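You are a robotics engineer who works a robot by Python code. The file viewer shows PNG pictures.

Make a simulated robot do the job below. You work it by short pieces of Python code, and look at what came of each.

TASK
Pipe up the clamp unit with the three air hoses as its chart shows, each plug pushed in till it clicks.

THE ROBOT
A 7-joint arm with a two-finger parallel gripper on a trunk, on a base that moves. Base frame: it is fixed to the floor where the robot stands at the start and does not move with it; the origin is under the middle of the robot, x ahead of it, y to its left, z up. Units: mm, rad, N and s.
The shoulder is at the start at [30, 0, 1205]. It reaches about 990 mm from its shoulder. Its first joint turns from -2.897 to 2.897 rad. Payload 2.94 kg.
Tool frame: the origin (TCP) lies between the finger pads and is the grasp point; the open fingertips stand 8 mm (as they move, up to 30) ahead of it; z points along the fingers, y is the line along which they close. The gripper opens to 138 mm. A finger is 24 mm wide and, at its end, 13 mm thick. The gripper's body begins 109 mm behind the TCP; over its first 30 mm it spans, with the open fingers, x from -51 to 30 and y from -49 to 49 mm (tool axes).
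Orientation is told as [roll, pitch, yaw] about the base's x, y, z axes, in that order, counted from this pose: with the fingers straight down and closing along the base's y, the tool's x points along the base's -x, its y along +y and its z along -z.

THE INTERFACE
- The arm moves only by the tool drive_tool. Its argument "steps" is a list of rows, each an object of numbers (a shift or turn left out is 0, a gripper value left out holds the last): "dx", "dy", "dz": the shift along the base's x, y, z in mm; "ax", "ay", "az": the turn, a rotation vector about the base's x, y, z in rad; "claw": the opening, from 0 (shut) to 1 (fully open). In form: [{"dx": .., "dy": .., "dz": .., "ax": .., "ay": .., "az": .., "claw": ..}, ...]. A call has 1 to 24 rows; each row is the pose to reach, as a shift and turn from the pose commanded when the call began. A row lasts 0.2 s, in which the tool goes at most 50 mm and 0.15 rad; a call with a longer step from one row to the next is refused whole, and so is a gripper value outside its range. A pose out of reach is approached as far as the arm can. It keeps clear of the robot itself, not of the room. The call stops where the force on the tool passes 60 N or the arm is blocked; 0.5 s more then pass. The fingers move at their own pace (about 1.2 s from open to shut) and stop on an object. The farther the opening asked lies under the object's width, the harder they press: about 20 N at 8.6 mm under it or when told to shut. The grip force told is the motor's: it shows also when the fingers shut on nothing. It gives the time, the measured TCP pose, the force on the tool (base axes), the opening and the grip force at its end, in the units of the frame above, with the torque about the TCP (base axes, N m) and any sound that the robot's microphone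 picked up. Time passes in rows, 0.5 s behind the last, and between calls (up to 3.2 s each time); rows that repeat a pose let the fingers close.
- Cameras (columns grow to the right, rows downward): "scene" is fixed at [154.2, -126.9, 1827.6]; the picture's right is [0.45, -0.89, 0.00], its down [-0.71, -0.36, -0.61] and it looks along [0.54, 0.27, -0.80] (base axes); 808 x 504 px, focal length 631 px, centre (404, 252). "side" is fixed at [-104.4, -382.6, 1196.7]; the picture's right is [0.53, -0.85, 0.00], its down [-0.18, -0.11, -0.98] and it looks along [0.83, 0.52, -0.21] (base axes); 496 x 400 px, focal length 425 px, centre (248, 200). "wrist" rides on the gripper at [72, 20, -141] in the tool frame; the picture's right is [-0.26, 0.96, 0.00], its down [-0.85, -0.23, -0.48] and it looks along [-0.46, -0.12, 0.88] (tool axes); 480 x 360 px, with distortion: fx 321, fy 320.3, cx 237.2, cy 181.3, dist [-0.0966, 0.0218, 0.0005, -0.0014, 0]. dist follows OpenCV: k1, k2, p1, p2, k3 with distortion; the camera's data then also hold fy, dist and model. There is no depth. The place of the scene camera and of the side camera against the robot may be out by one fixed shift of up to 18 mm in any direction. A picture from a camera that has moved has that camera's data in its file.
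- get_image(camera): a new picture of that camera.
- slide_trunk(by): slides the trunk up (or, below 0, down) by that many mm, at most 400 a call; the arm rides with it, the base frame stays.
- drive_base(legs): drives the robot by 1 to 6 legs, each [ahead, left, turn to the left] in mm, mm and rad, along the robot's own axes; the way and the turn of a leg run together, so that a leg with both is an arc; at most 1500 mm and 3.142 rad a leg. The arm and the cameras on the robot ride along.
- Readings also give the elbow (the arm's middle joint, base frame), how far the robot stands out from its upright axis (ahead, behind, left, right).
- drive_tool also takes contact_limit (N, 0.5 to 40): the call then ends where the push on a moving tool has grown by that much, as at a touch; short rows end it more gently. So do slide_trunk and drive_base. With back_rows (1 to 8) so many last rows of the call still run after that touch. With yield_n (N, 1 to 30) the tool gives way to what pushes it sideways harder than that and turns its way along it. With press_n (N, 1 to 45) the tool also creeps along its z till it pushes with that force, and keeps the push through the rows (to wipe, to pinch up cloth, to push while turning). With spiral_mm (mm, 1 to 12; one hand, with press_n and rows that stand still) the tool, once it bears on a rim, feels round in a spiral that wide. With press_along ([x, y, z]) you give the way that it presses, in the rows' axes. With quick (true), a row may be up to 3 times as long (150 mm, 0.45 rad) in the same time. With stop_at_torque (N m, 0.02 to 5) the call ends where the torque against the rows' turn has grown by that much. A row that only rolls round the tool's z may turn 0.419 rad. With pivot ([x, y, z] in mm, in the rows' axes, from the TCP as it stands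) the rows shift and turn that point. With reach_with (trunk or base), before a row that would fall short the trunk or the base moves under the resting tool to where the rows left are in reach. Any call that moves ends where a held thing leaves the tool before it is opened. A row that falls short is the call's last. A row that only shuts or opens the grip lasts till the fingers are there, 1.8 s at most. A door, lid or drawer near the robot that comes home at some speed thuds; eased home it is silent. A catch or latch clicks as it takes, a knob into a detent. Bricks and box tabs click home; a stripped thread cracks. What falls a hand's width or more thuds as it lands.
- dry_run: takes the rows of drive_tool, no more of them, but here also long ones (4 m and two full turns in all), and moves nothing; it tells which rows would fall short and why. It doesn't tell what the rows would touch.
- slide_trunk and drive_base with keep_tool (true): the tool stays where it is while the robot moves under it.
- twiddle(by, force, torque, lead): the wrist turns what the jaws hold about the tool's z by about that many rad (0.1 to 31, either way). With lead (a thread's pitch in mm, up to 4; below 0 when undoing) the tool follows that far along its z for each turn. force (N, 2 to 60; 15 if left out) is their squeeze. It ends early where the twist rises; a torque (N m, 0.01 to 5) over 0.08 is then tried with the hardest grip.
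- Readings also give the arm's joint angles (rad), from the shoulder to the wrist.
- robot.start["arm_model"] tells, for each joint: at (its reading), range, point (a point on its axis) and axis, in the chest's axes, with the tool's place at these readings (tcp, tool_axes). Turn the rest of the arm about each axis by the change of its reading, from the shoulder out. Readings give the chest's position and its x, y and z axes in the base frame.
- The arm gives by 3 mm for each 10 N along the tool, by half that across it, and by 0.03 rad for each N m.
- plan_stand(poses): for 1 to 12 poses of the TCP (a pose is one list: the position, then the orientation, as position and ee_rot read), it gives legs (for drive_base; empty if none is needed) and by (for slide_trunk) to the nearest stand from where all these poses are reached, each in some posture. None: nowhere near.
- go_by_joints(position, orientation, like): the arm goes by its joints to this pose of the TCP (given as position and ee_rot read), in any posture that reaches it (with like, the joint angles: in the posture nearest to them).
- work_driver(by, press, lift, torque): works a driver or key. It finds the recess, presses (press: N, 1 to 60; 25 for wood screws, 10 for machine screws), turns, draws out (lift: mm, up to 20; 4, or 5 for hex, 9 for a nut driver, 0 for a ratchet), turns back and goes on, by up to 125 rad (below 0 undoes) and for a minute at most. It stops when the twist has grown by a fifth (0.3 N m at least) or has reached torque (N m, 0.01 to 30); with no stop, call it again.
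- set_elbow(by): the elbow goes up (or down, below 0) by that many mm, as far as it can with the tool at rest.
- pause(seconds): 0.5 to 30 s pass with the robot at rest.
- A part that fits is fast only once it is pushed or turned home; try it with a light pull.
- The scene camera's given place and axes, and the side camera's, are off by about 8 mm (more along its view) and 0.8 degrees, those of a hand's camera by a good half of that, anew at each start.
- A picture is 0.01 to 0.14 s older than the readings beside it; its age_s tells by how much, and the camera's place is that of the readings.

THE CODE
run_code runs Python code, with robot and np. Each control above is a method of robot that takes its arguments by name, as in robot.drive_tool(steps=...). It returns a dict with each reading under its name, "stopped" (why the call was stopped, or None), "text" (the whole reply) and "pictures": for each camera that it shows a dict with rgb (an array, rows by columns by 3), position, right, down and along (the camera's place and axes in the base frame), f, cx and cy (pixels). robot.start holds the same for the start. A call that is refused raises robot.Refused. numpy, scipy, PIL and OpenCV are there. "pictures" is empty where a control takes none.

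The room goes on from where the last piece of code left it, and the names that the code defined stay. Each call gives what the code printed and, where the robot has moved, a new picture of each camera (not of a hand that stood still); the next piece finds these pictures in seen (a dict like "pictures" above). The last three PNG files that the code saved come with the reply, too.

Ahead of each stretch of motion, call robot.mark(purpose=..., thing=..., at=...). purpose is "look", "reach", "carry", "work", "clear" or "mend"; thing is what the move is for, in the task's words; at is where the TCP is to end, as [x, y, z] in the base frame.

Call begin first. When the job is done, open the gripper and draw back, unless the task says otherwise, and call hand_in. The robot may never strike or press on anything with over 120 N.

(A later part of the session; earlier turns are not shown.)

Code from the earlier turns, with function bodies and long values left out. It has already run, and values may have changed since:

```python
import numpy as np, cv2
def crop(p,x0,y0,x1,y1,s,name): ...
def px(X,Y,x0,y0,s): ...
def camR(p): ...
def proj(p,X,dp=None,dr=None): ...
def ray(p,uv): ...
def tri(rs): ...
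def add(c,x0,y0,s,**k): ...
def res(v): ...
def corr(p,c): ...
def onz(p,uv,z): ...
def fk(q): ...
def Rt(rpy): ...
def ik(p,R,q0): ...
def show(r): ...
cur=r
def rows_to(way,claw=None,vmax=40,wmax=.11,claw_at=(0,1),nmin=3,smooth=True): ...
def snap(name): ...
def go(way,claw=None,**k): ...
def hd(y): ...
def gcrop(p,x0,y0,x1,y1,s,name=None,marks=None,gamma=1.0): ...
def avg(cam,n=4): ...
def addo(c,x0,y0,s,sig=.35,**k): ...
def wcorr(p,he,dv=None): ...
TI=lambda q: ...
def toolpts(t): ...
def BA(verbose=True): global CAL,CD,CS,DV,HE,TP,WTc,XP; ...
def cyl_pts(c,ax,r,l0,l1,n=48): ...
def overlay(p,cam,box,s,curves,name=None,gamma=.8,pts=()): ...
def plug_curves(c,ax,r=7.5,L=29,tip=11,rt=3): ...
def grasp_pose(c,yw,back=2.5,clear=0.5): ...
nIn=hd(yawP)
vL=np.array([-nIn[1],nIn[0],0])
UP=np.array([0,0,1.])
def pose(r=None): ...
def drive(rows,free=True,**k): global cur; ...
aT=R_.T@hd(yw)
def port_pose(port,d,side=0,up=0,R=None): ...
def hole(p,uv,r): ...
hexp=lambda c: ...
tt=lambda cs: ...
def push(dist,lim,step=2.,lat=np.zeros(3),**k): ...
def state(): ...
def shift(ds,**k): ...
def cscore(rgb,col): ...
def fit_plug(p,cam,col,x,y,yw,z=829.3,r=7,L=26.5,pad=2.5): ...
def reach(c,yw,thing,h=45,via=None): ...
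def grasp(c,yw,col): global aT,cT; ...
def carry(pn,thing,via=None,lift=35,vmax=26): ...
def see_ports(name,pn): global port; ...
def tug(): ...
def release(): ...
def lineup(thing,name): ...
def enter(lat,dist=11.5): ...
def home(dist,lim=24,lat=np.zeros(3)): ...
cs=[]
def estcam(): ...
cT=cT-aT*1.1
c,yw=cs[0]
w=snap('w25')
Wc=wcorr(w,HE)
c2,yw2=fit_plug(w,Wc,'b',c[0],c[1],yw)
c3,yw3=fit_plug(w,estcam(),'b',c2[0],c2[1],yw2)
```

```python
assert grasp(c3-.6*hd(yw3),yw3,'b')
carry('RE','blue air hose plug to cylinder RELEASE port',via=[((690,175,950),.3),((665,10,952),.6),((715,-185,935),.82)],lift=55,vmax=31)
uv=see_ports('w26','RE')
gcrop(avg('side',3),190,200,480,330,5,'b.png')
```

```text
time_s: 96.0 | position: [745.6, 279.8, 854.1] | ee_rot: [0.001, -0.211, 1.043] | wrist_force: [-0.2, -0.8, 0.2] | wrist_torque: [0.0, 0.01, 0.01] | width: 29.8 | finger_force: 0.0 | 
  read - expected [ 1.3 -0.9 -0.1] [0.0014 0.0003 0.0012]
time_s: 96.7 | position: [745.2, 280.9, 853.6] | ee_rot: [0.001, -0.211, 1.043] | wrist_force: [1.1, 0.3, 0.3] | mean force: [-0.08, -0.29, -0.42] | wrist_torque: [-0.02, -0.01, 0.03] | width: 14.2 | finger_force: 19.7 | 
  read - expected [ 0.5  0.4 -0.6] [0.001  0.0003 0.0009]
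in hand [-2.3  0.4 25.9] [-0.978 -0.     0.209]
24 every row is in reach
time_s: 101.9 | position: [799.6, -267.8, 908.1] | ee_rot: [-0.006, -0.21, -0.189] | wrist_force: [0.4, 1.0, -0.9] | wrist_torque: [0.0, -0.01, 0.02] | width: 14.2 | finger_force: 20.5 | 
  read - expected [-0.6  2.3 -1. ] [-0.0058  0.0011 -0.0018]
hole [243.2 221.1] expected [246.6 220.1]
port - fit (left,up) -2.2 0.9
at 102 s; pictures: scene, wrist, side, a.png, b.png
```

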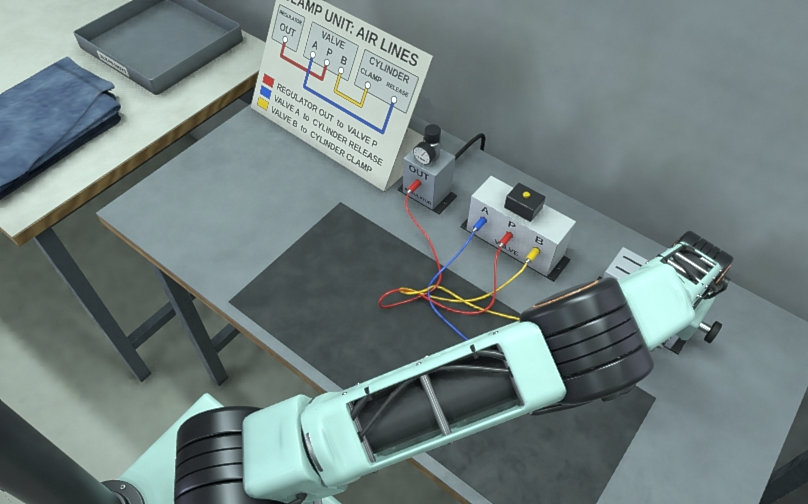

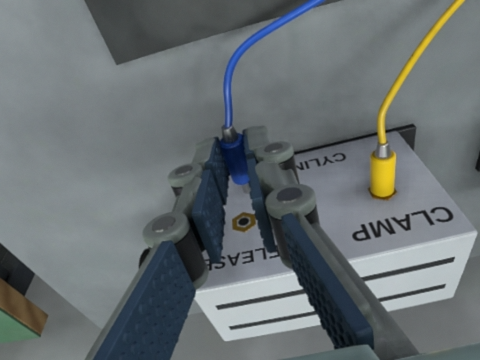

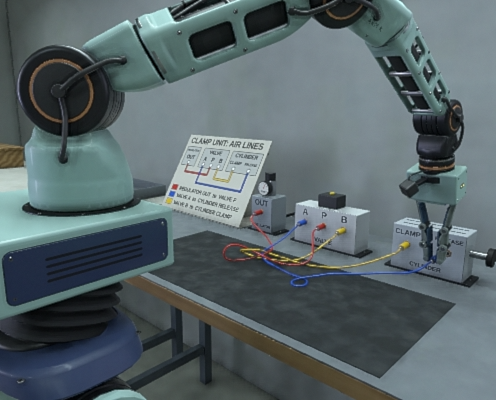

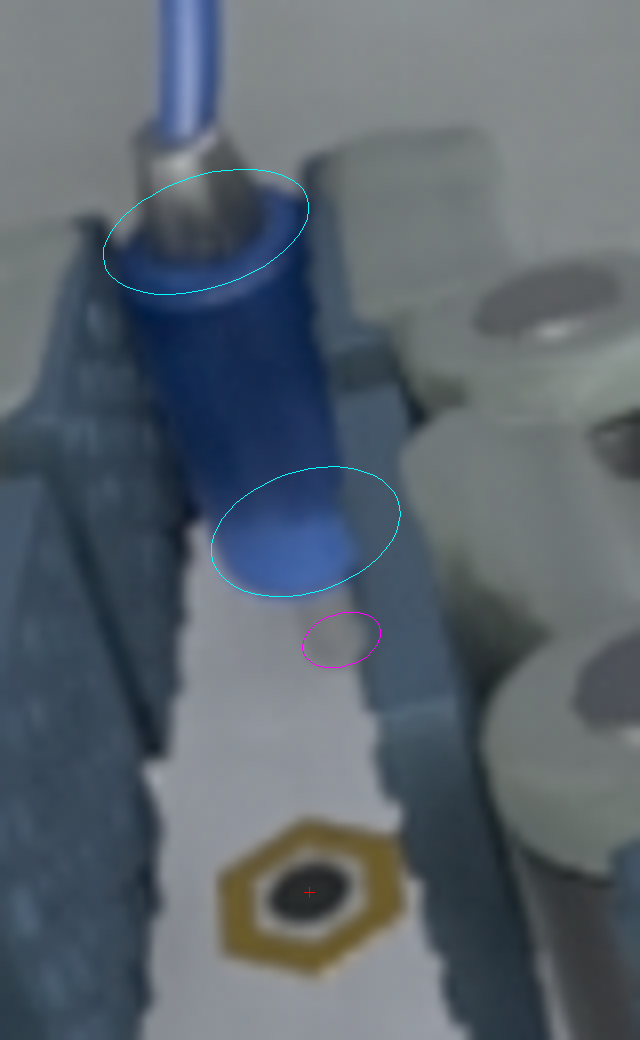

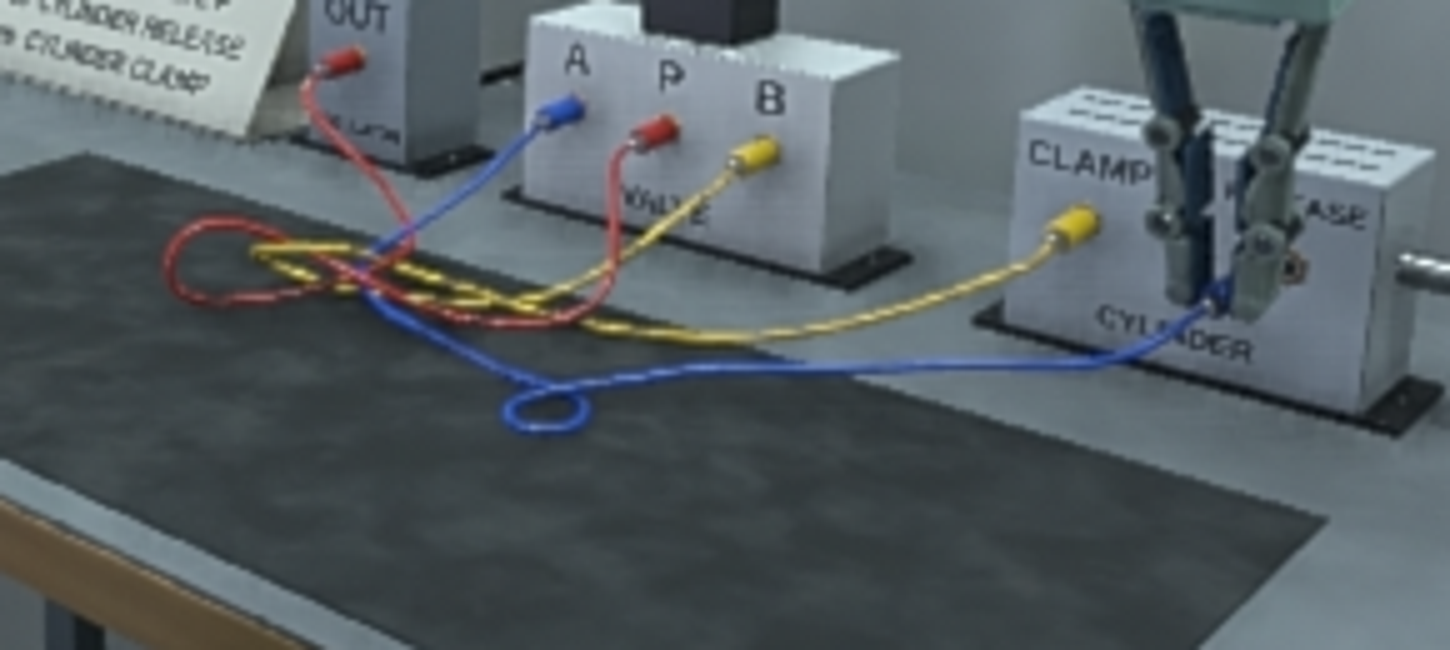

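```python
cT=cT+aT*1.0
lineup('push blue plug into cylinder RELEASE port','w27')
```

```text
time_s: 103.3 | position: [814.1, -283.4, 910.4] | ee_rot: [0.0, -0.208, -0.191] | wrist_force: [0.2, 0.2, 0.1] | wrist_torque: [0.01, 0.02, 0.0] | width: 14.2 | finger_force: 19.7 | 
  read - commanded [-2.1 -1.4  0.4]
at 103 s; pictures: scene, wrist, side, a.png
```

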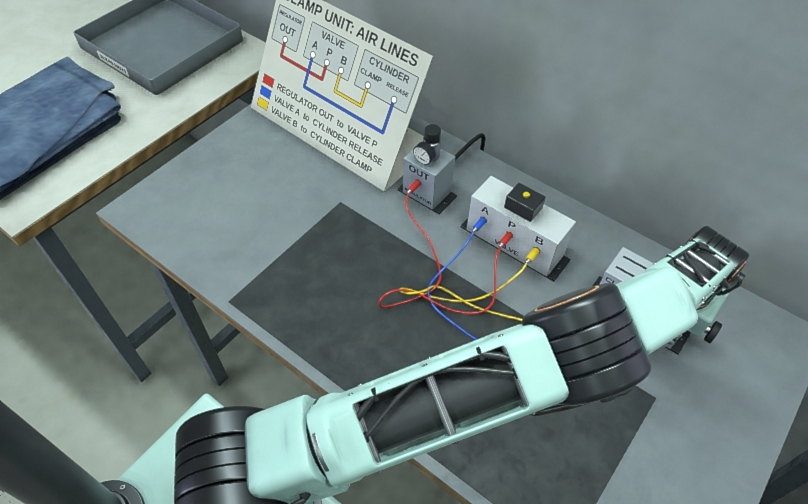

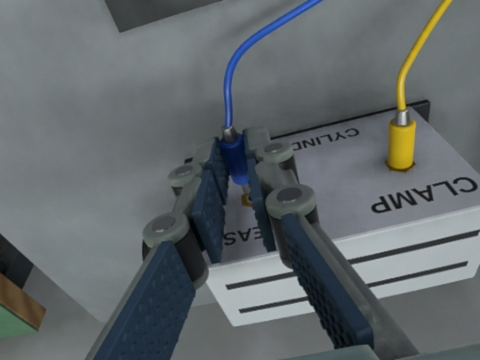

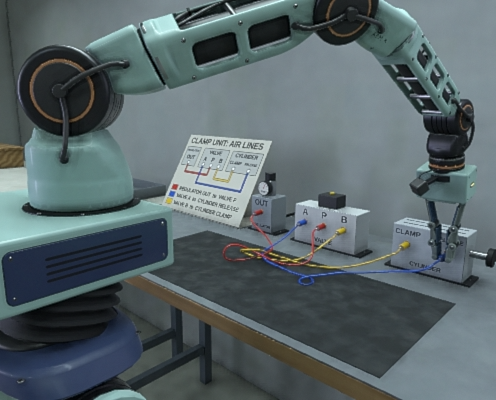

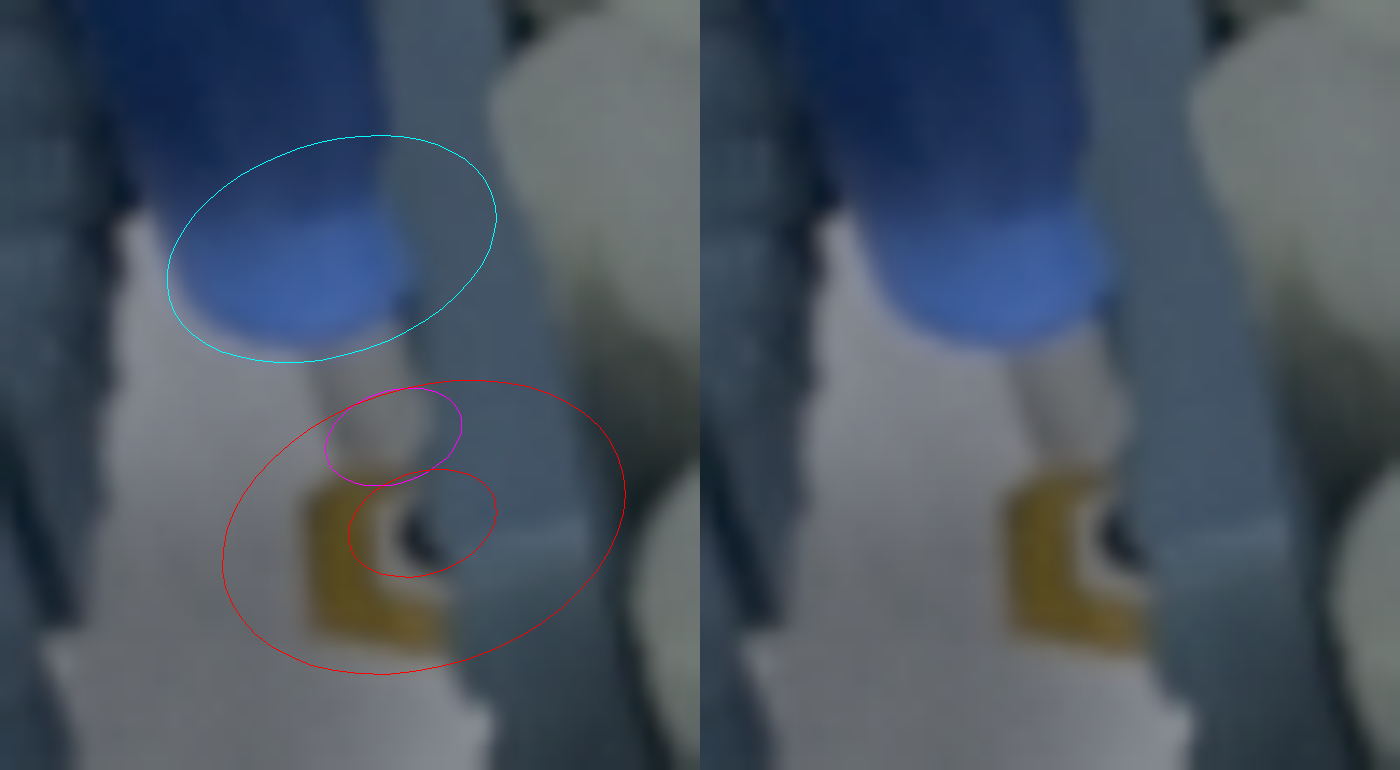

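```python
enter(vL*2.0+UP*.1,dist=12)
```

```text
time_s: 104.8 | position: [825.9, -281.0, 909.9] | ee_rot: [0.004, -0.201, -0.187] | wrist_force: [-5.3, 1.1, 1.0] | wrist_torque: [0.05, 0.1, 0.03] | width: 14.2 | finger_force: 19.9 | 
  read - commanded [-2.5  1.3 -0.2]
  tip in port axes (in,left,up) [ 4.1  2.5 -0.4] force [-5.4  0.1  1. ] stopped: None
at 105 s; pictures: scene, wrist, side, a.png
```

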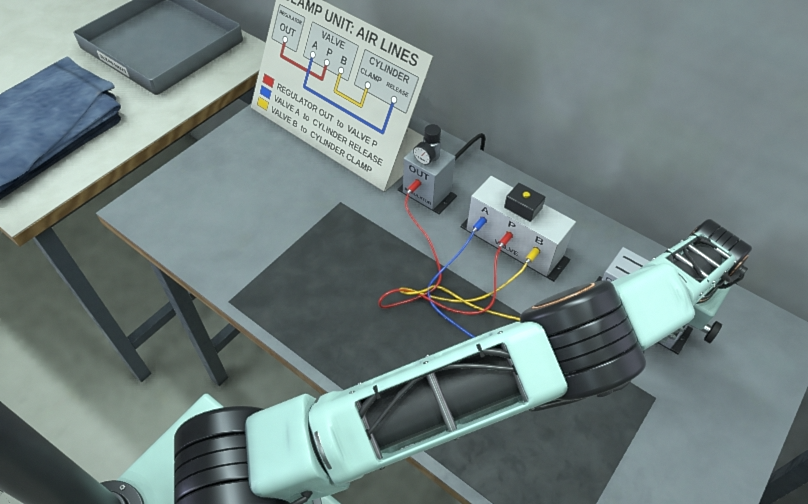

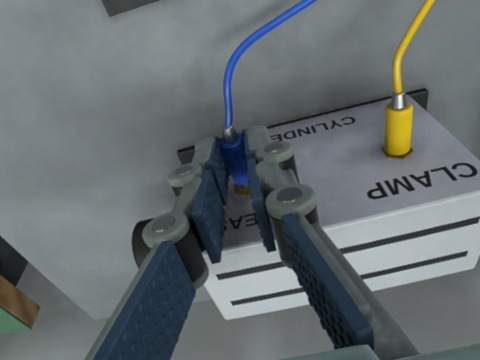

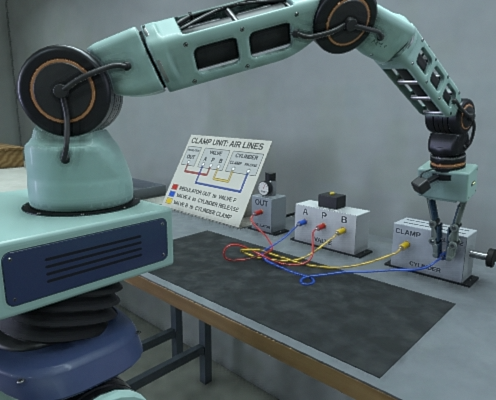

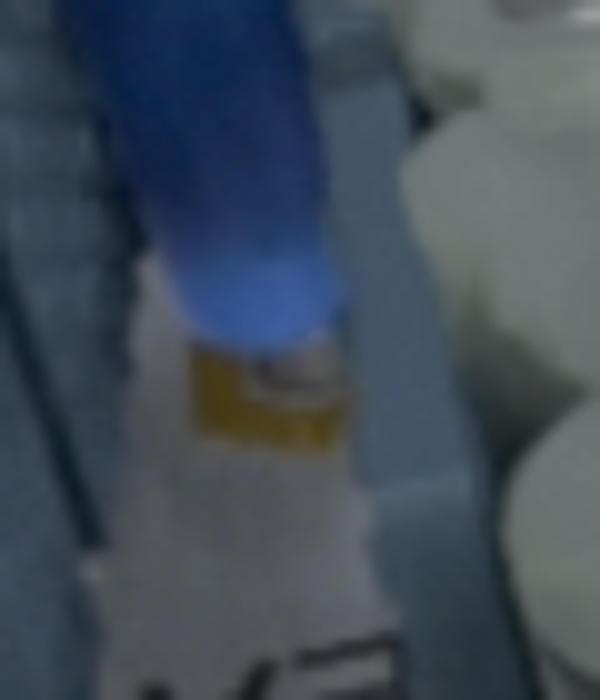

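```python
print(home(16.5,lat=UP*.3))
gcrop(avg('wrist',2),350,70,450,180,8,'b.png',gamma=.8)
```

```text
time_s: 106.9 | position: [832.7, -283.4, 910.7] | ee_rot: [0.007, -0.178, -0.19] | wrist_force: [-21.9, 8.5, 3.5] | wrist_torque: [0.17, 0.47, 0.06] | width: 14.2 | finger_force: 20.3 | 
['heard: snap']
  read - commanded [-11.9   2.    0.3]
  tip in port axes (in,left,up) [10.6  1.4 -0.3] force [-23.1   4.2   3.5] stopped: None
time_s: 108.0 | position: [831.2, -283.4, 909.6] | ee_rot: [0.001, -0.214, -0.19] | wrist_force: [6.5, -1.1, -4.1] | wrist_torque: [-0.03, -0.06, 0.01] | width: 14.2 | finger_force: 20.2 | 
  read - commanded [ 2.6 -1.  -0.8]
  tip in port axes (in,left,up) [10.1  0.9 -0.2] force [ 6.6  0.1 -4.1] stopped: None
True
at 108 s; pictures: scene, wrist, side, a.png, b.png
```

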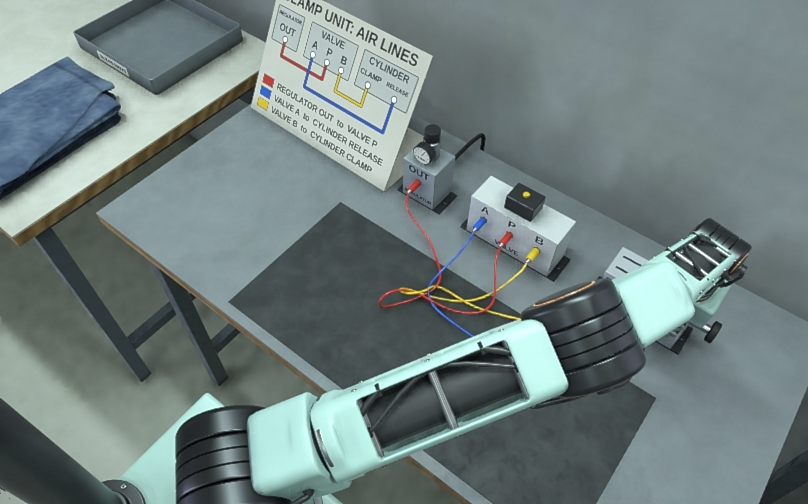

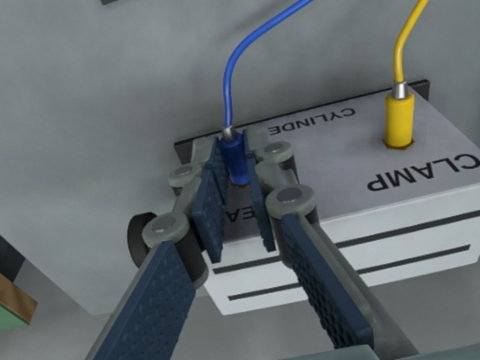

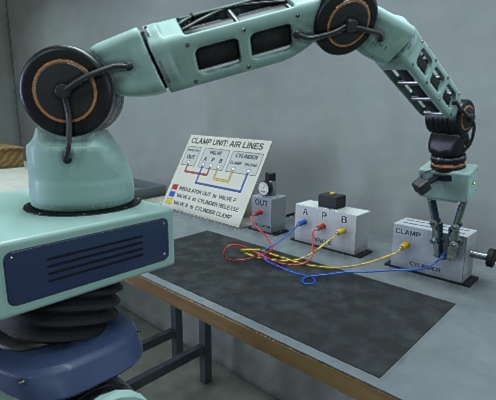

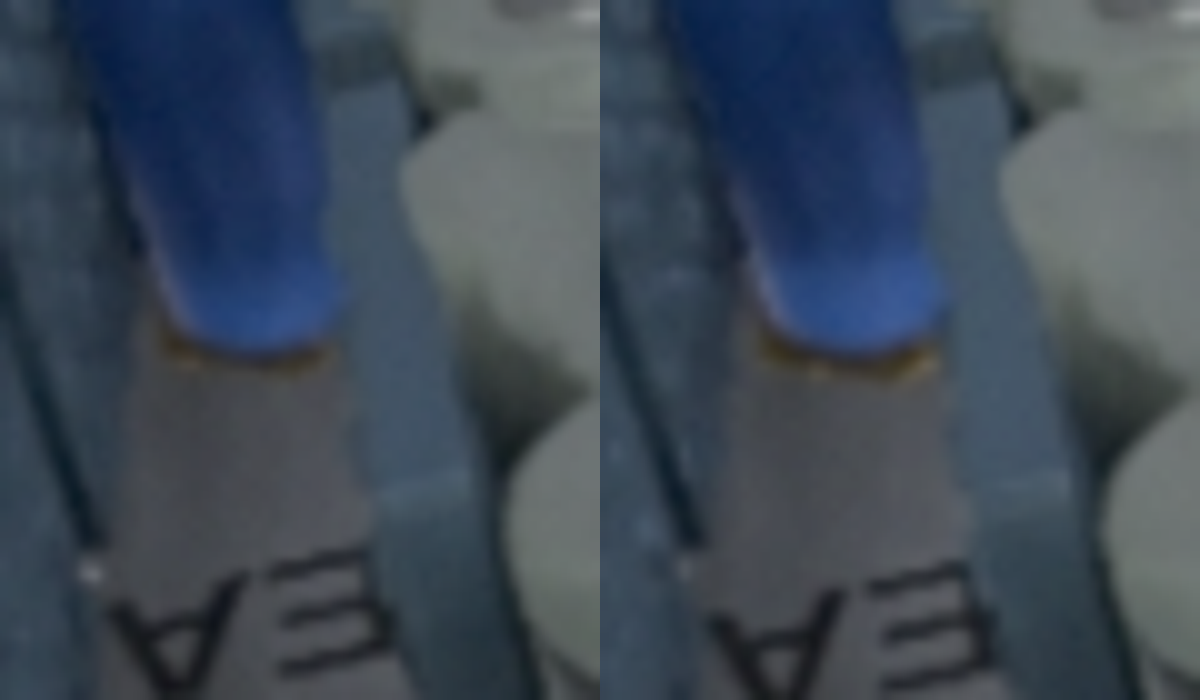

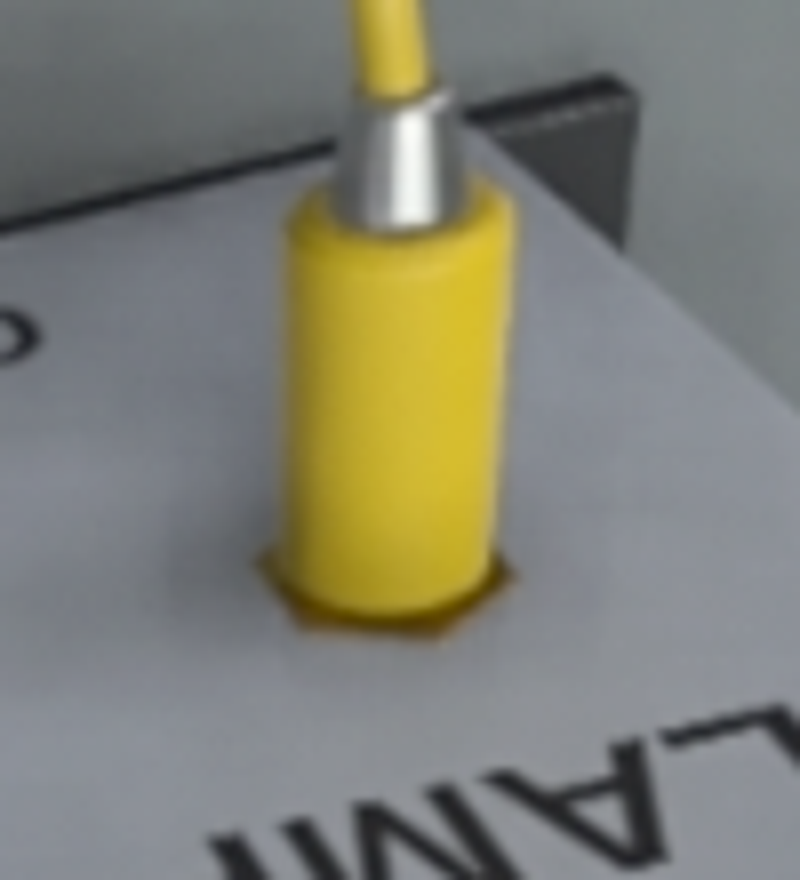

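```python
release(); assert cur['width']>26
p0,Rc=pose(); end=p0-nIn*150+UP*150+vL*20
robot.mark(purpose='clear',thing='draw back from the clamp unit',at=[float(v) for v in end])
rows=rows_to([(p0-Rc[:,2]*35-nIn*4,Rc),(end,Rc)],claw=1.,claw_at=(.3,1),vmax=28); print(robot.dry_run(steps=rows)['text'])
drive(rows)
gcrop(avg('side',3),210,170,496,310,5,'a.png'); gcrop(avg('scene',3),370,140,730,380,4,'b.png'); gcrop(avg('wrist',2),0,0,480,360,3,'c.png')
```

```text
time_s: 109.5 | position: [831.5, -283.2, 909.7] | ee_rot: [0.001, -0.214, -0.19] | wrist_force: [0.1, 0.3, 0.2] | mean force: [0.0, -0.01, -0.06] | wrist_torque: [0.0, -0.01, -0.03] | width: 30.0 | finger_force: 0.1 | 
  read - commanded [ 2.9 -0.8 -0.7]
every row is in reach
time_s: 111.9 | position: [683.5, -235.3, 1059.4] | ee_rot: [0.006, -0.209, -0.189] | wrist_force: [0.2, 0.0, -0.9] | wrist_torque: [0.02, 0.02, 0.0] | width: 137.6 | finger_force: 0.0 | 
  read - expected [-1.5 -0.7 -1. ] [ 0.006  -0.0001  0.0007]
at 112 s; pictures: scene, wrist, side, a.png, b.png, c.png
```

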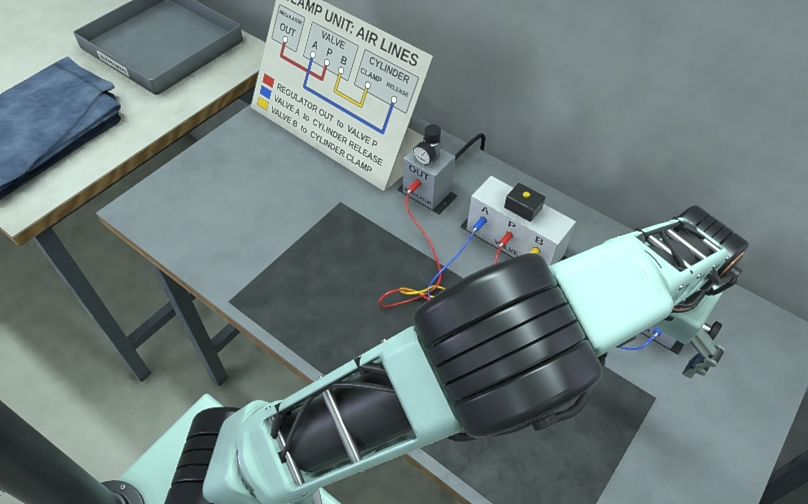

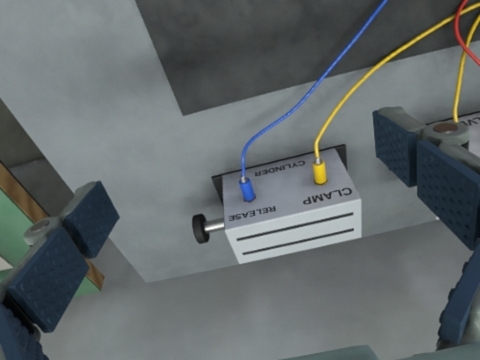

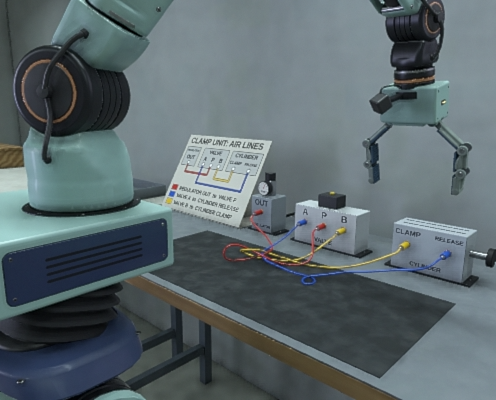

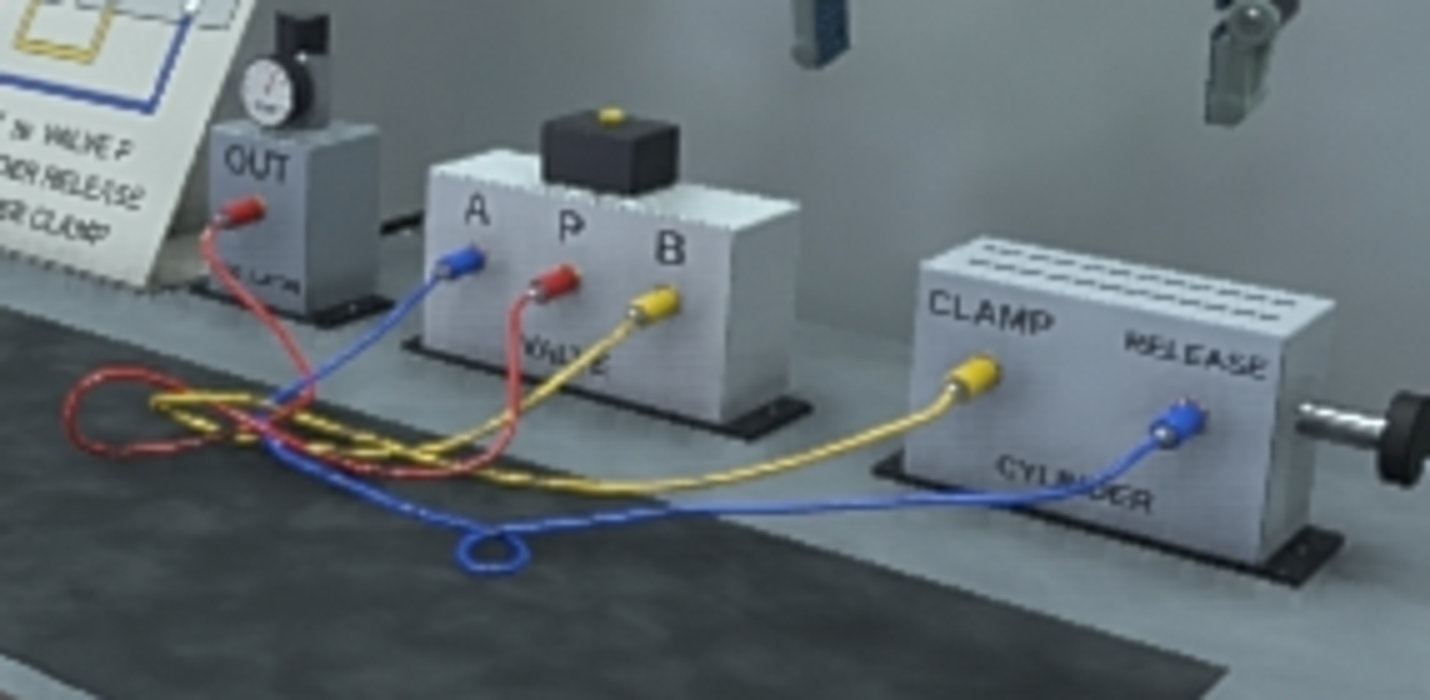

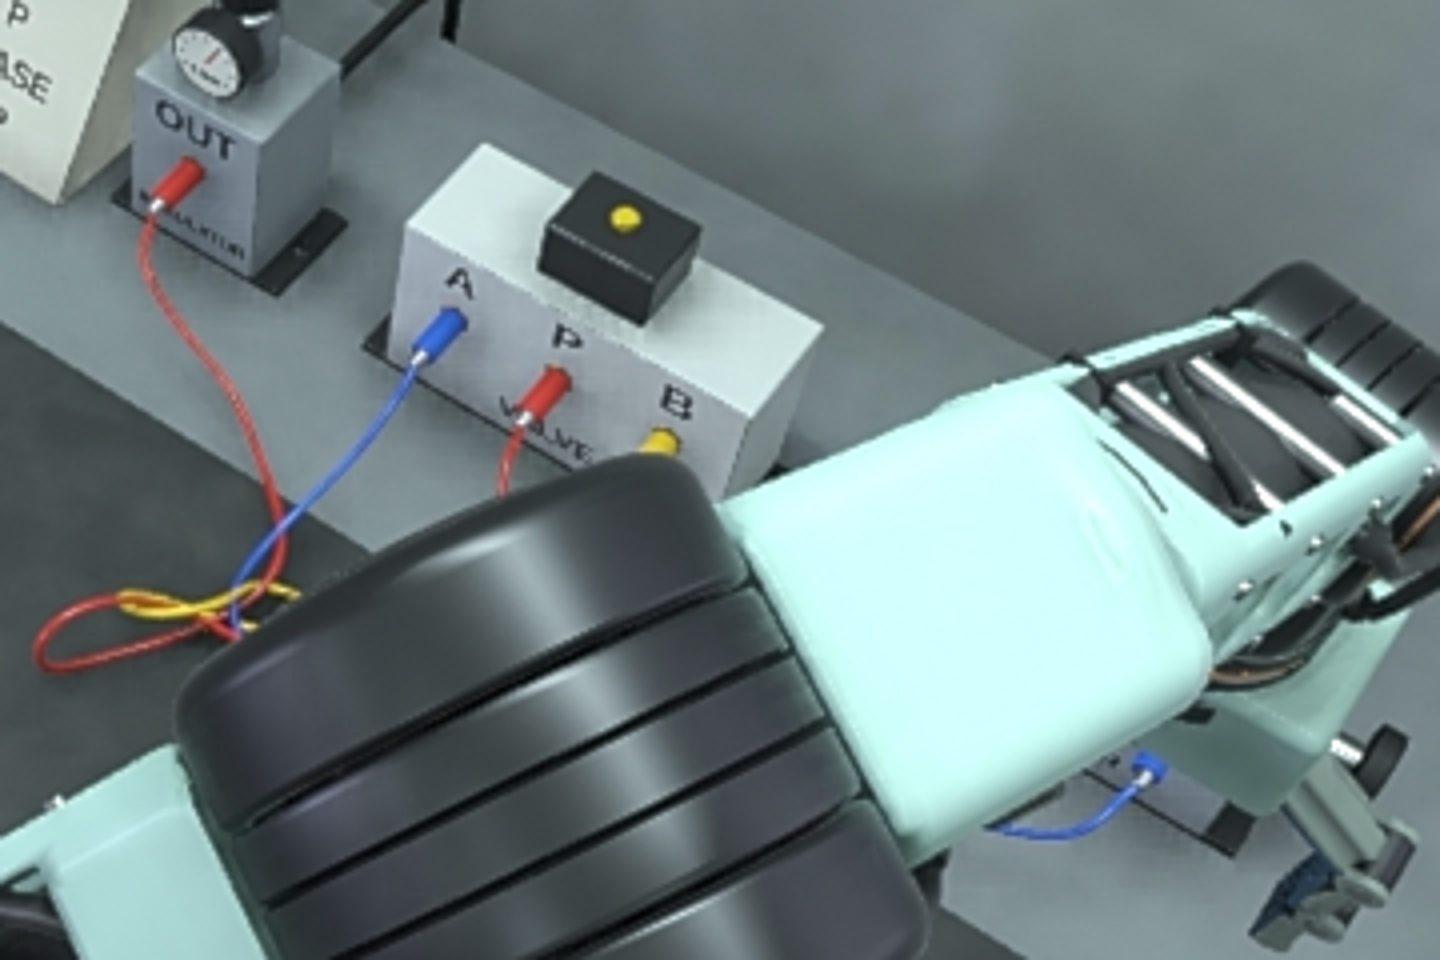

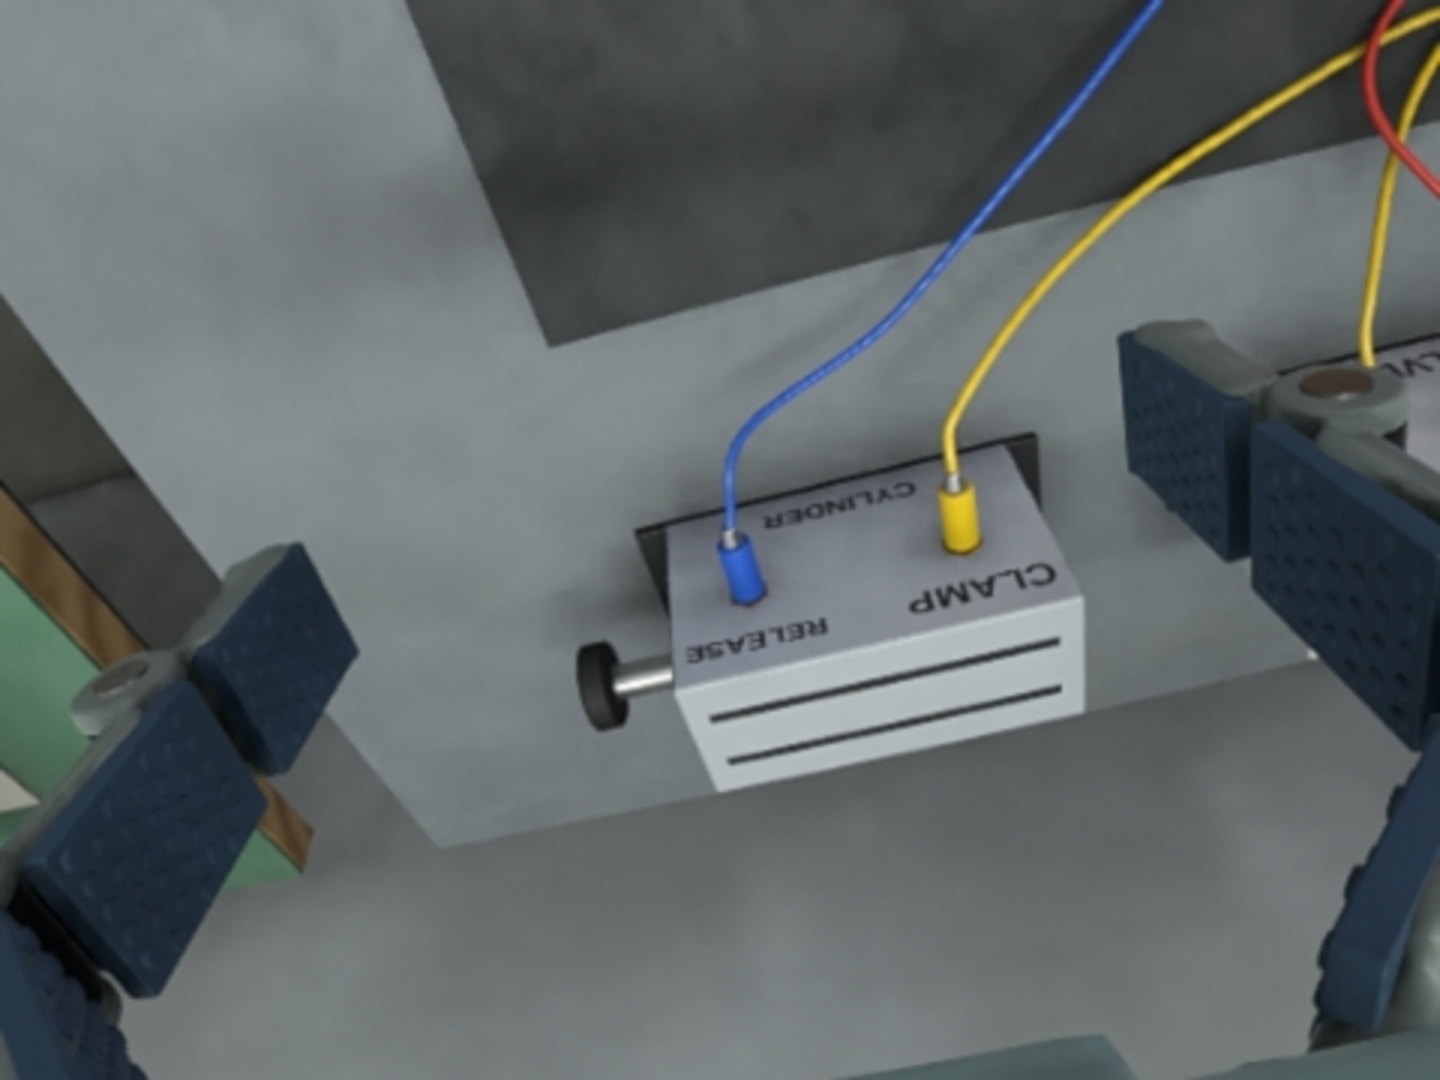

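Request:
hand_in()

```text
Handed in.
```

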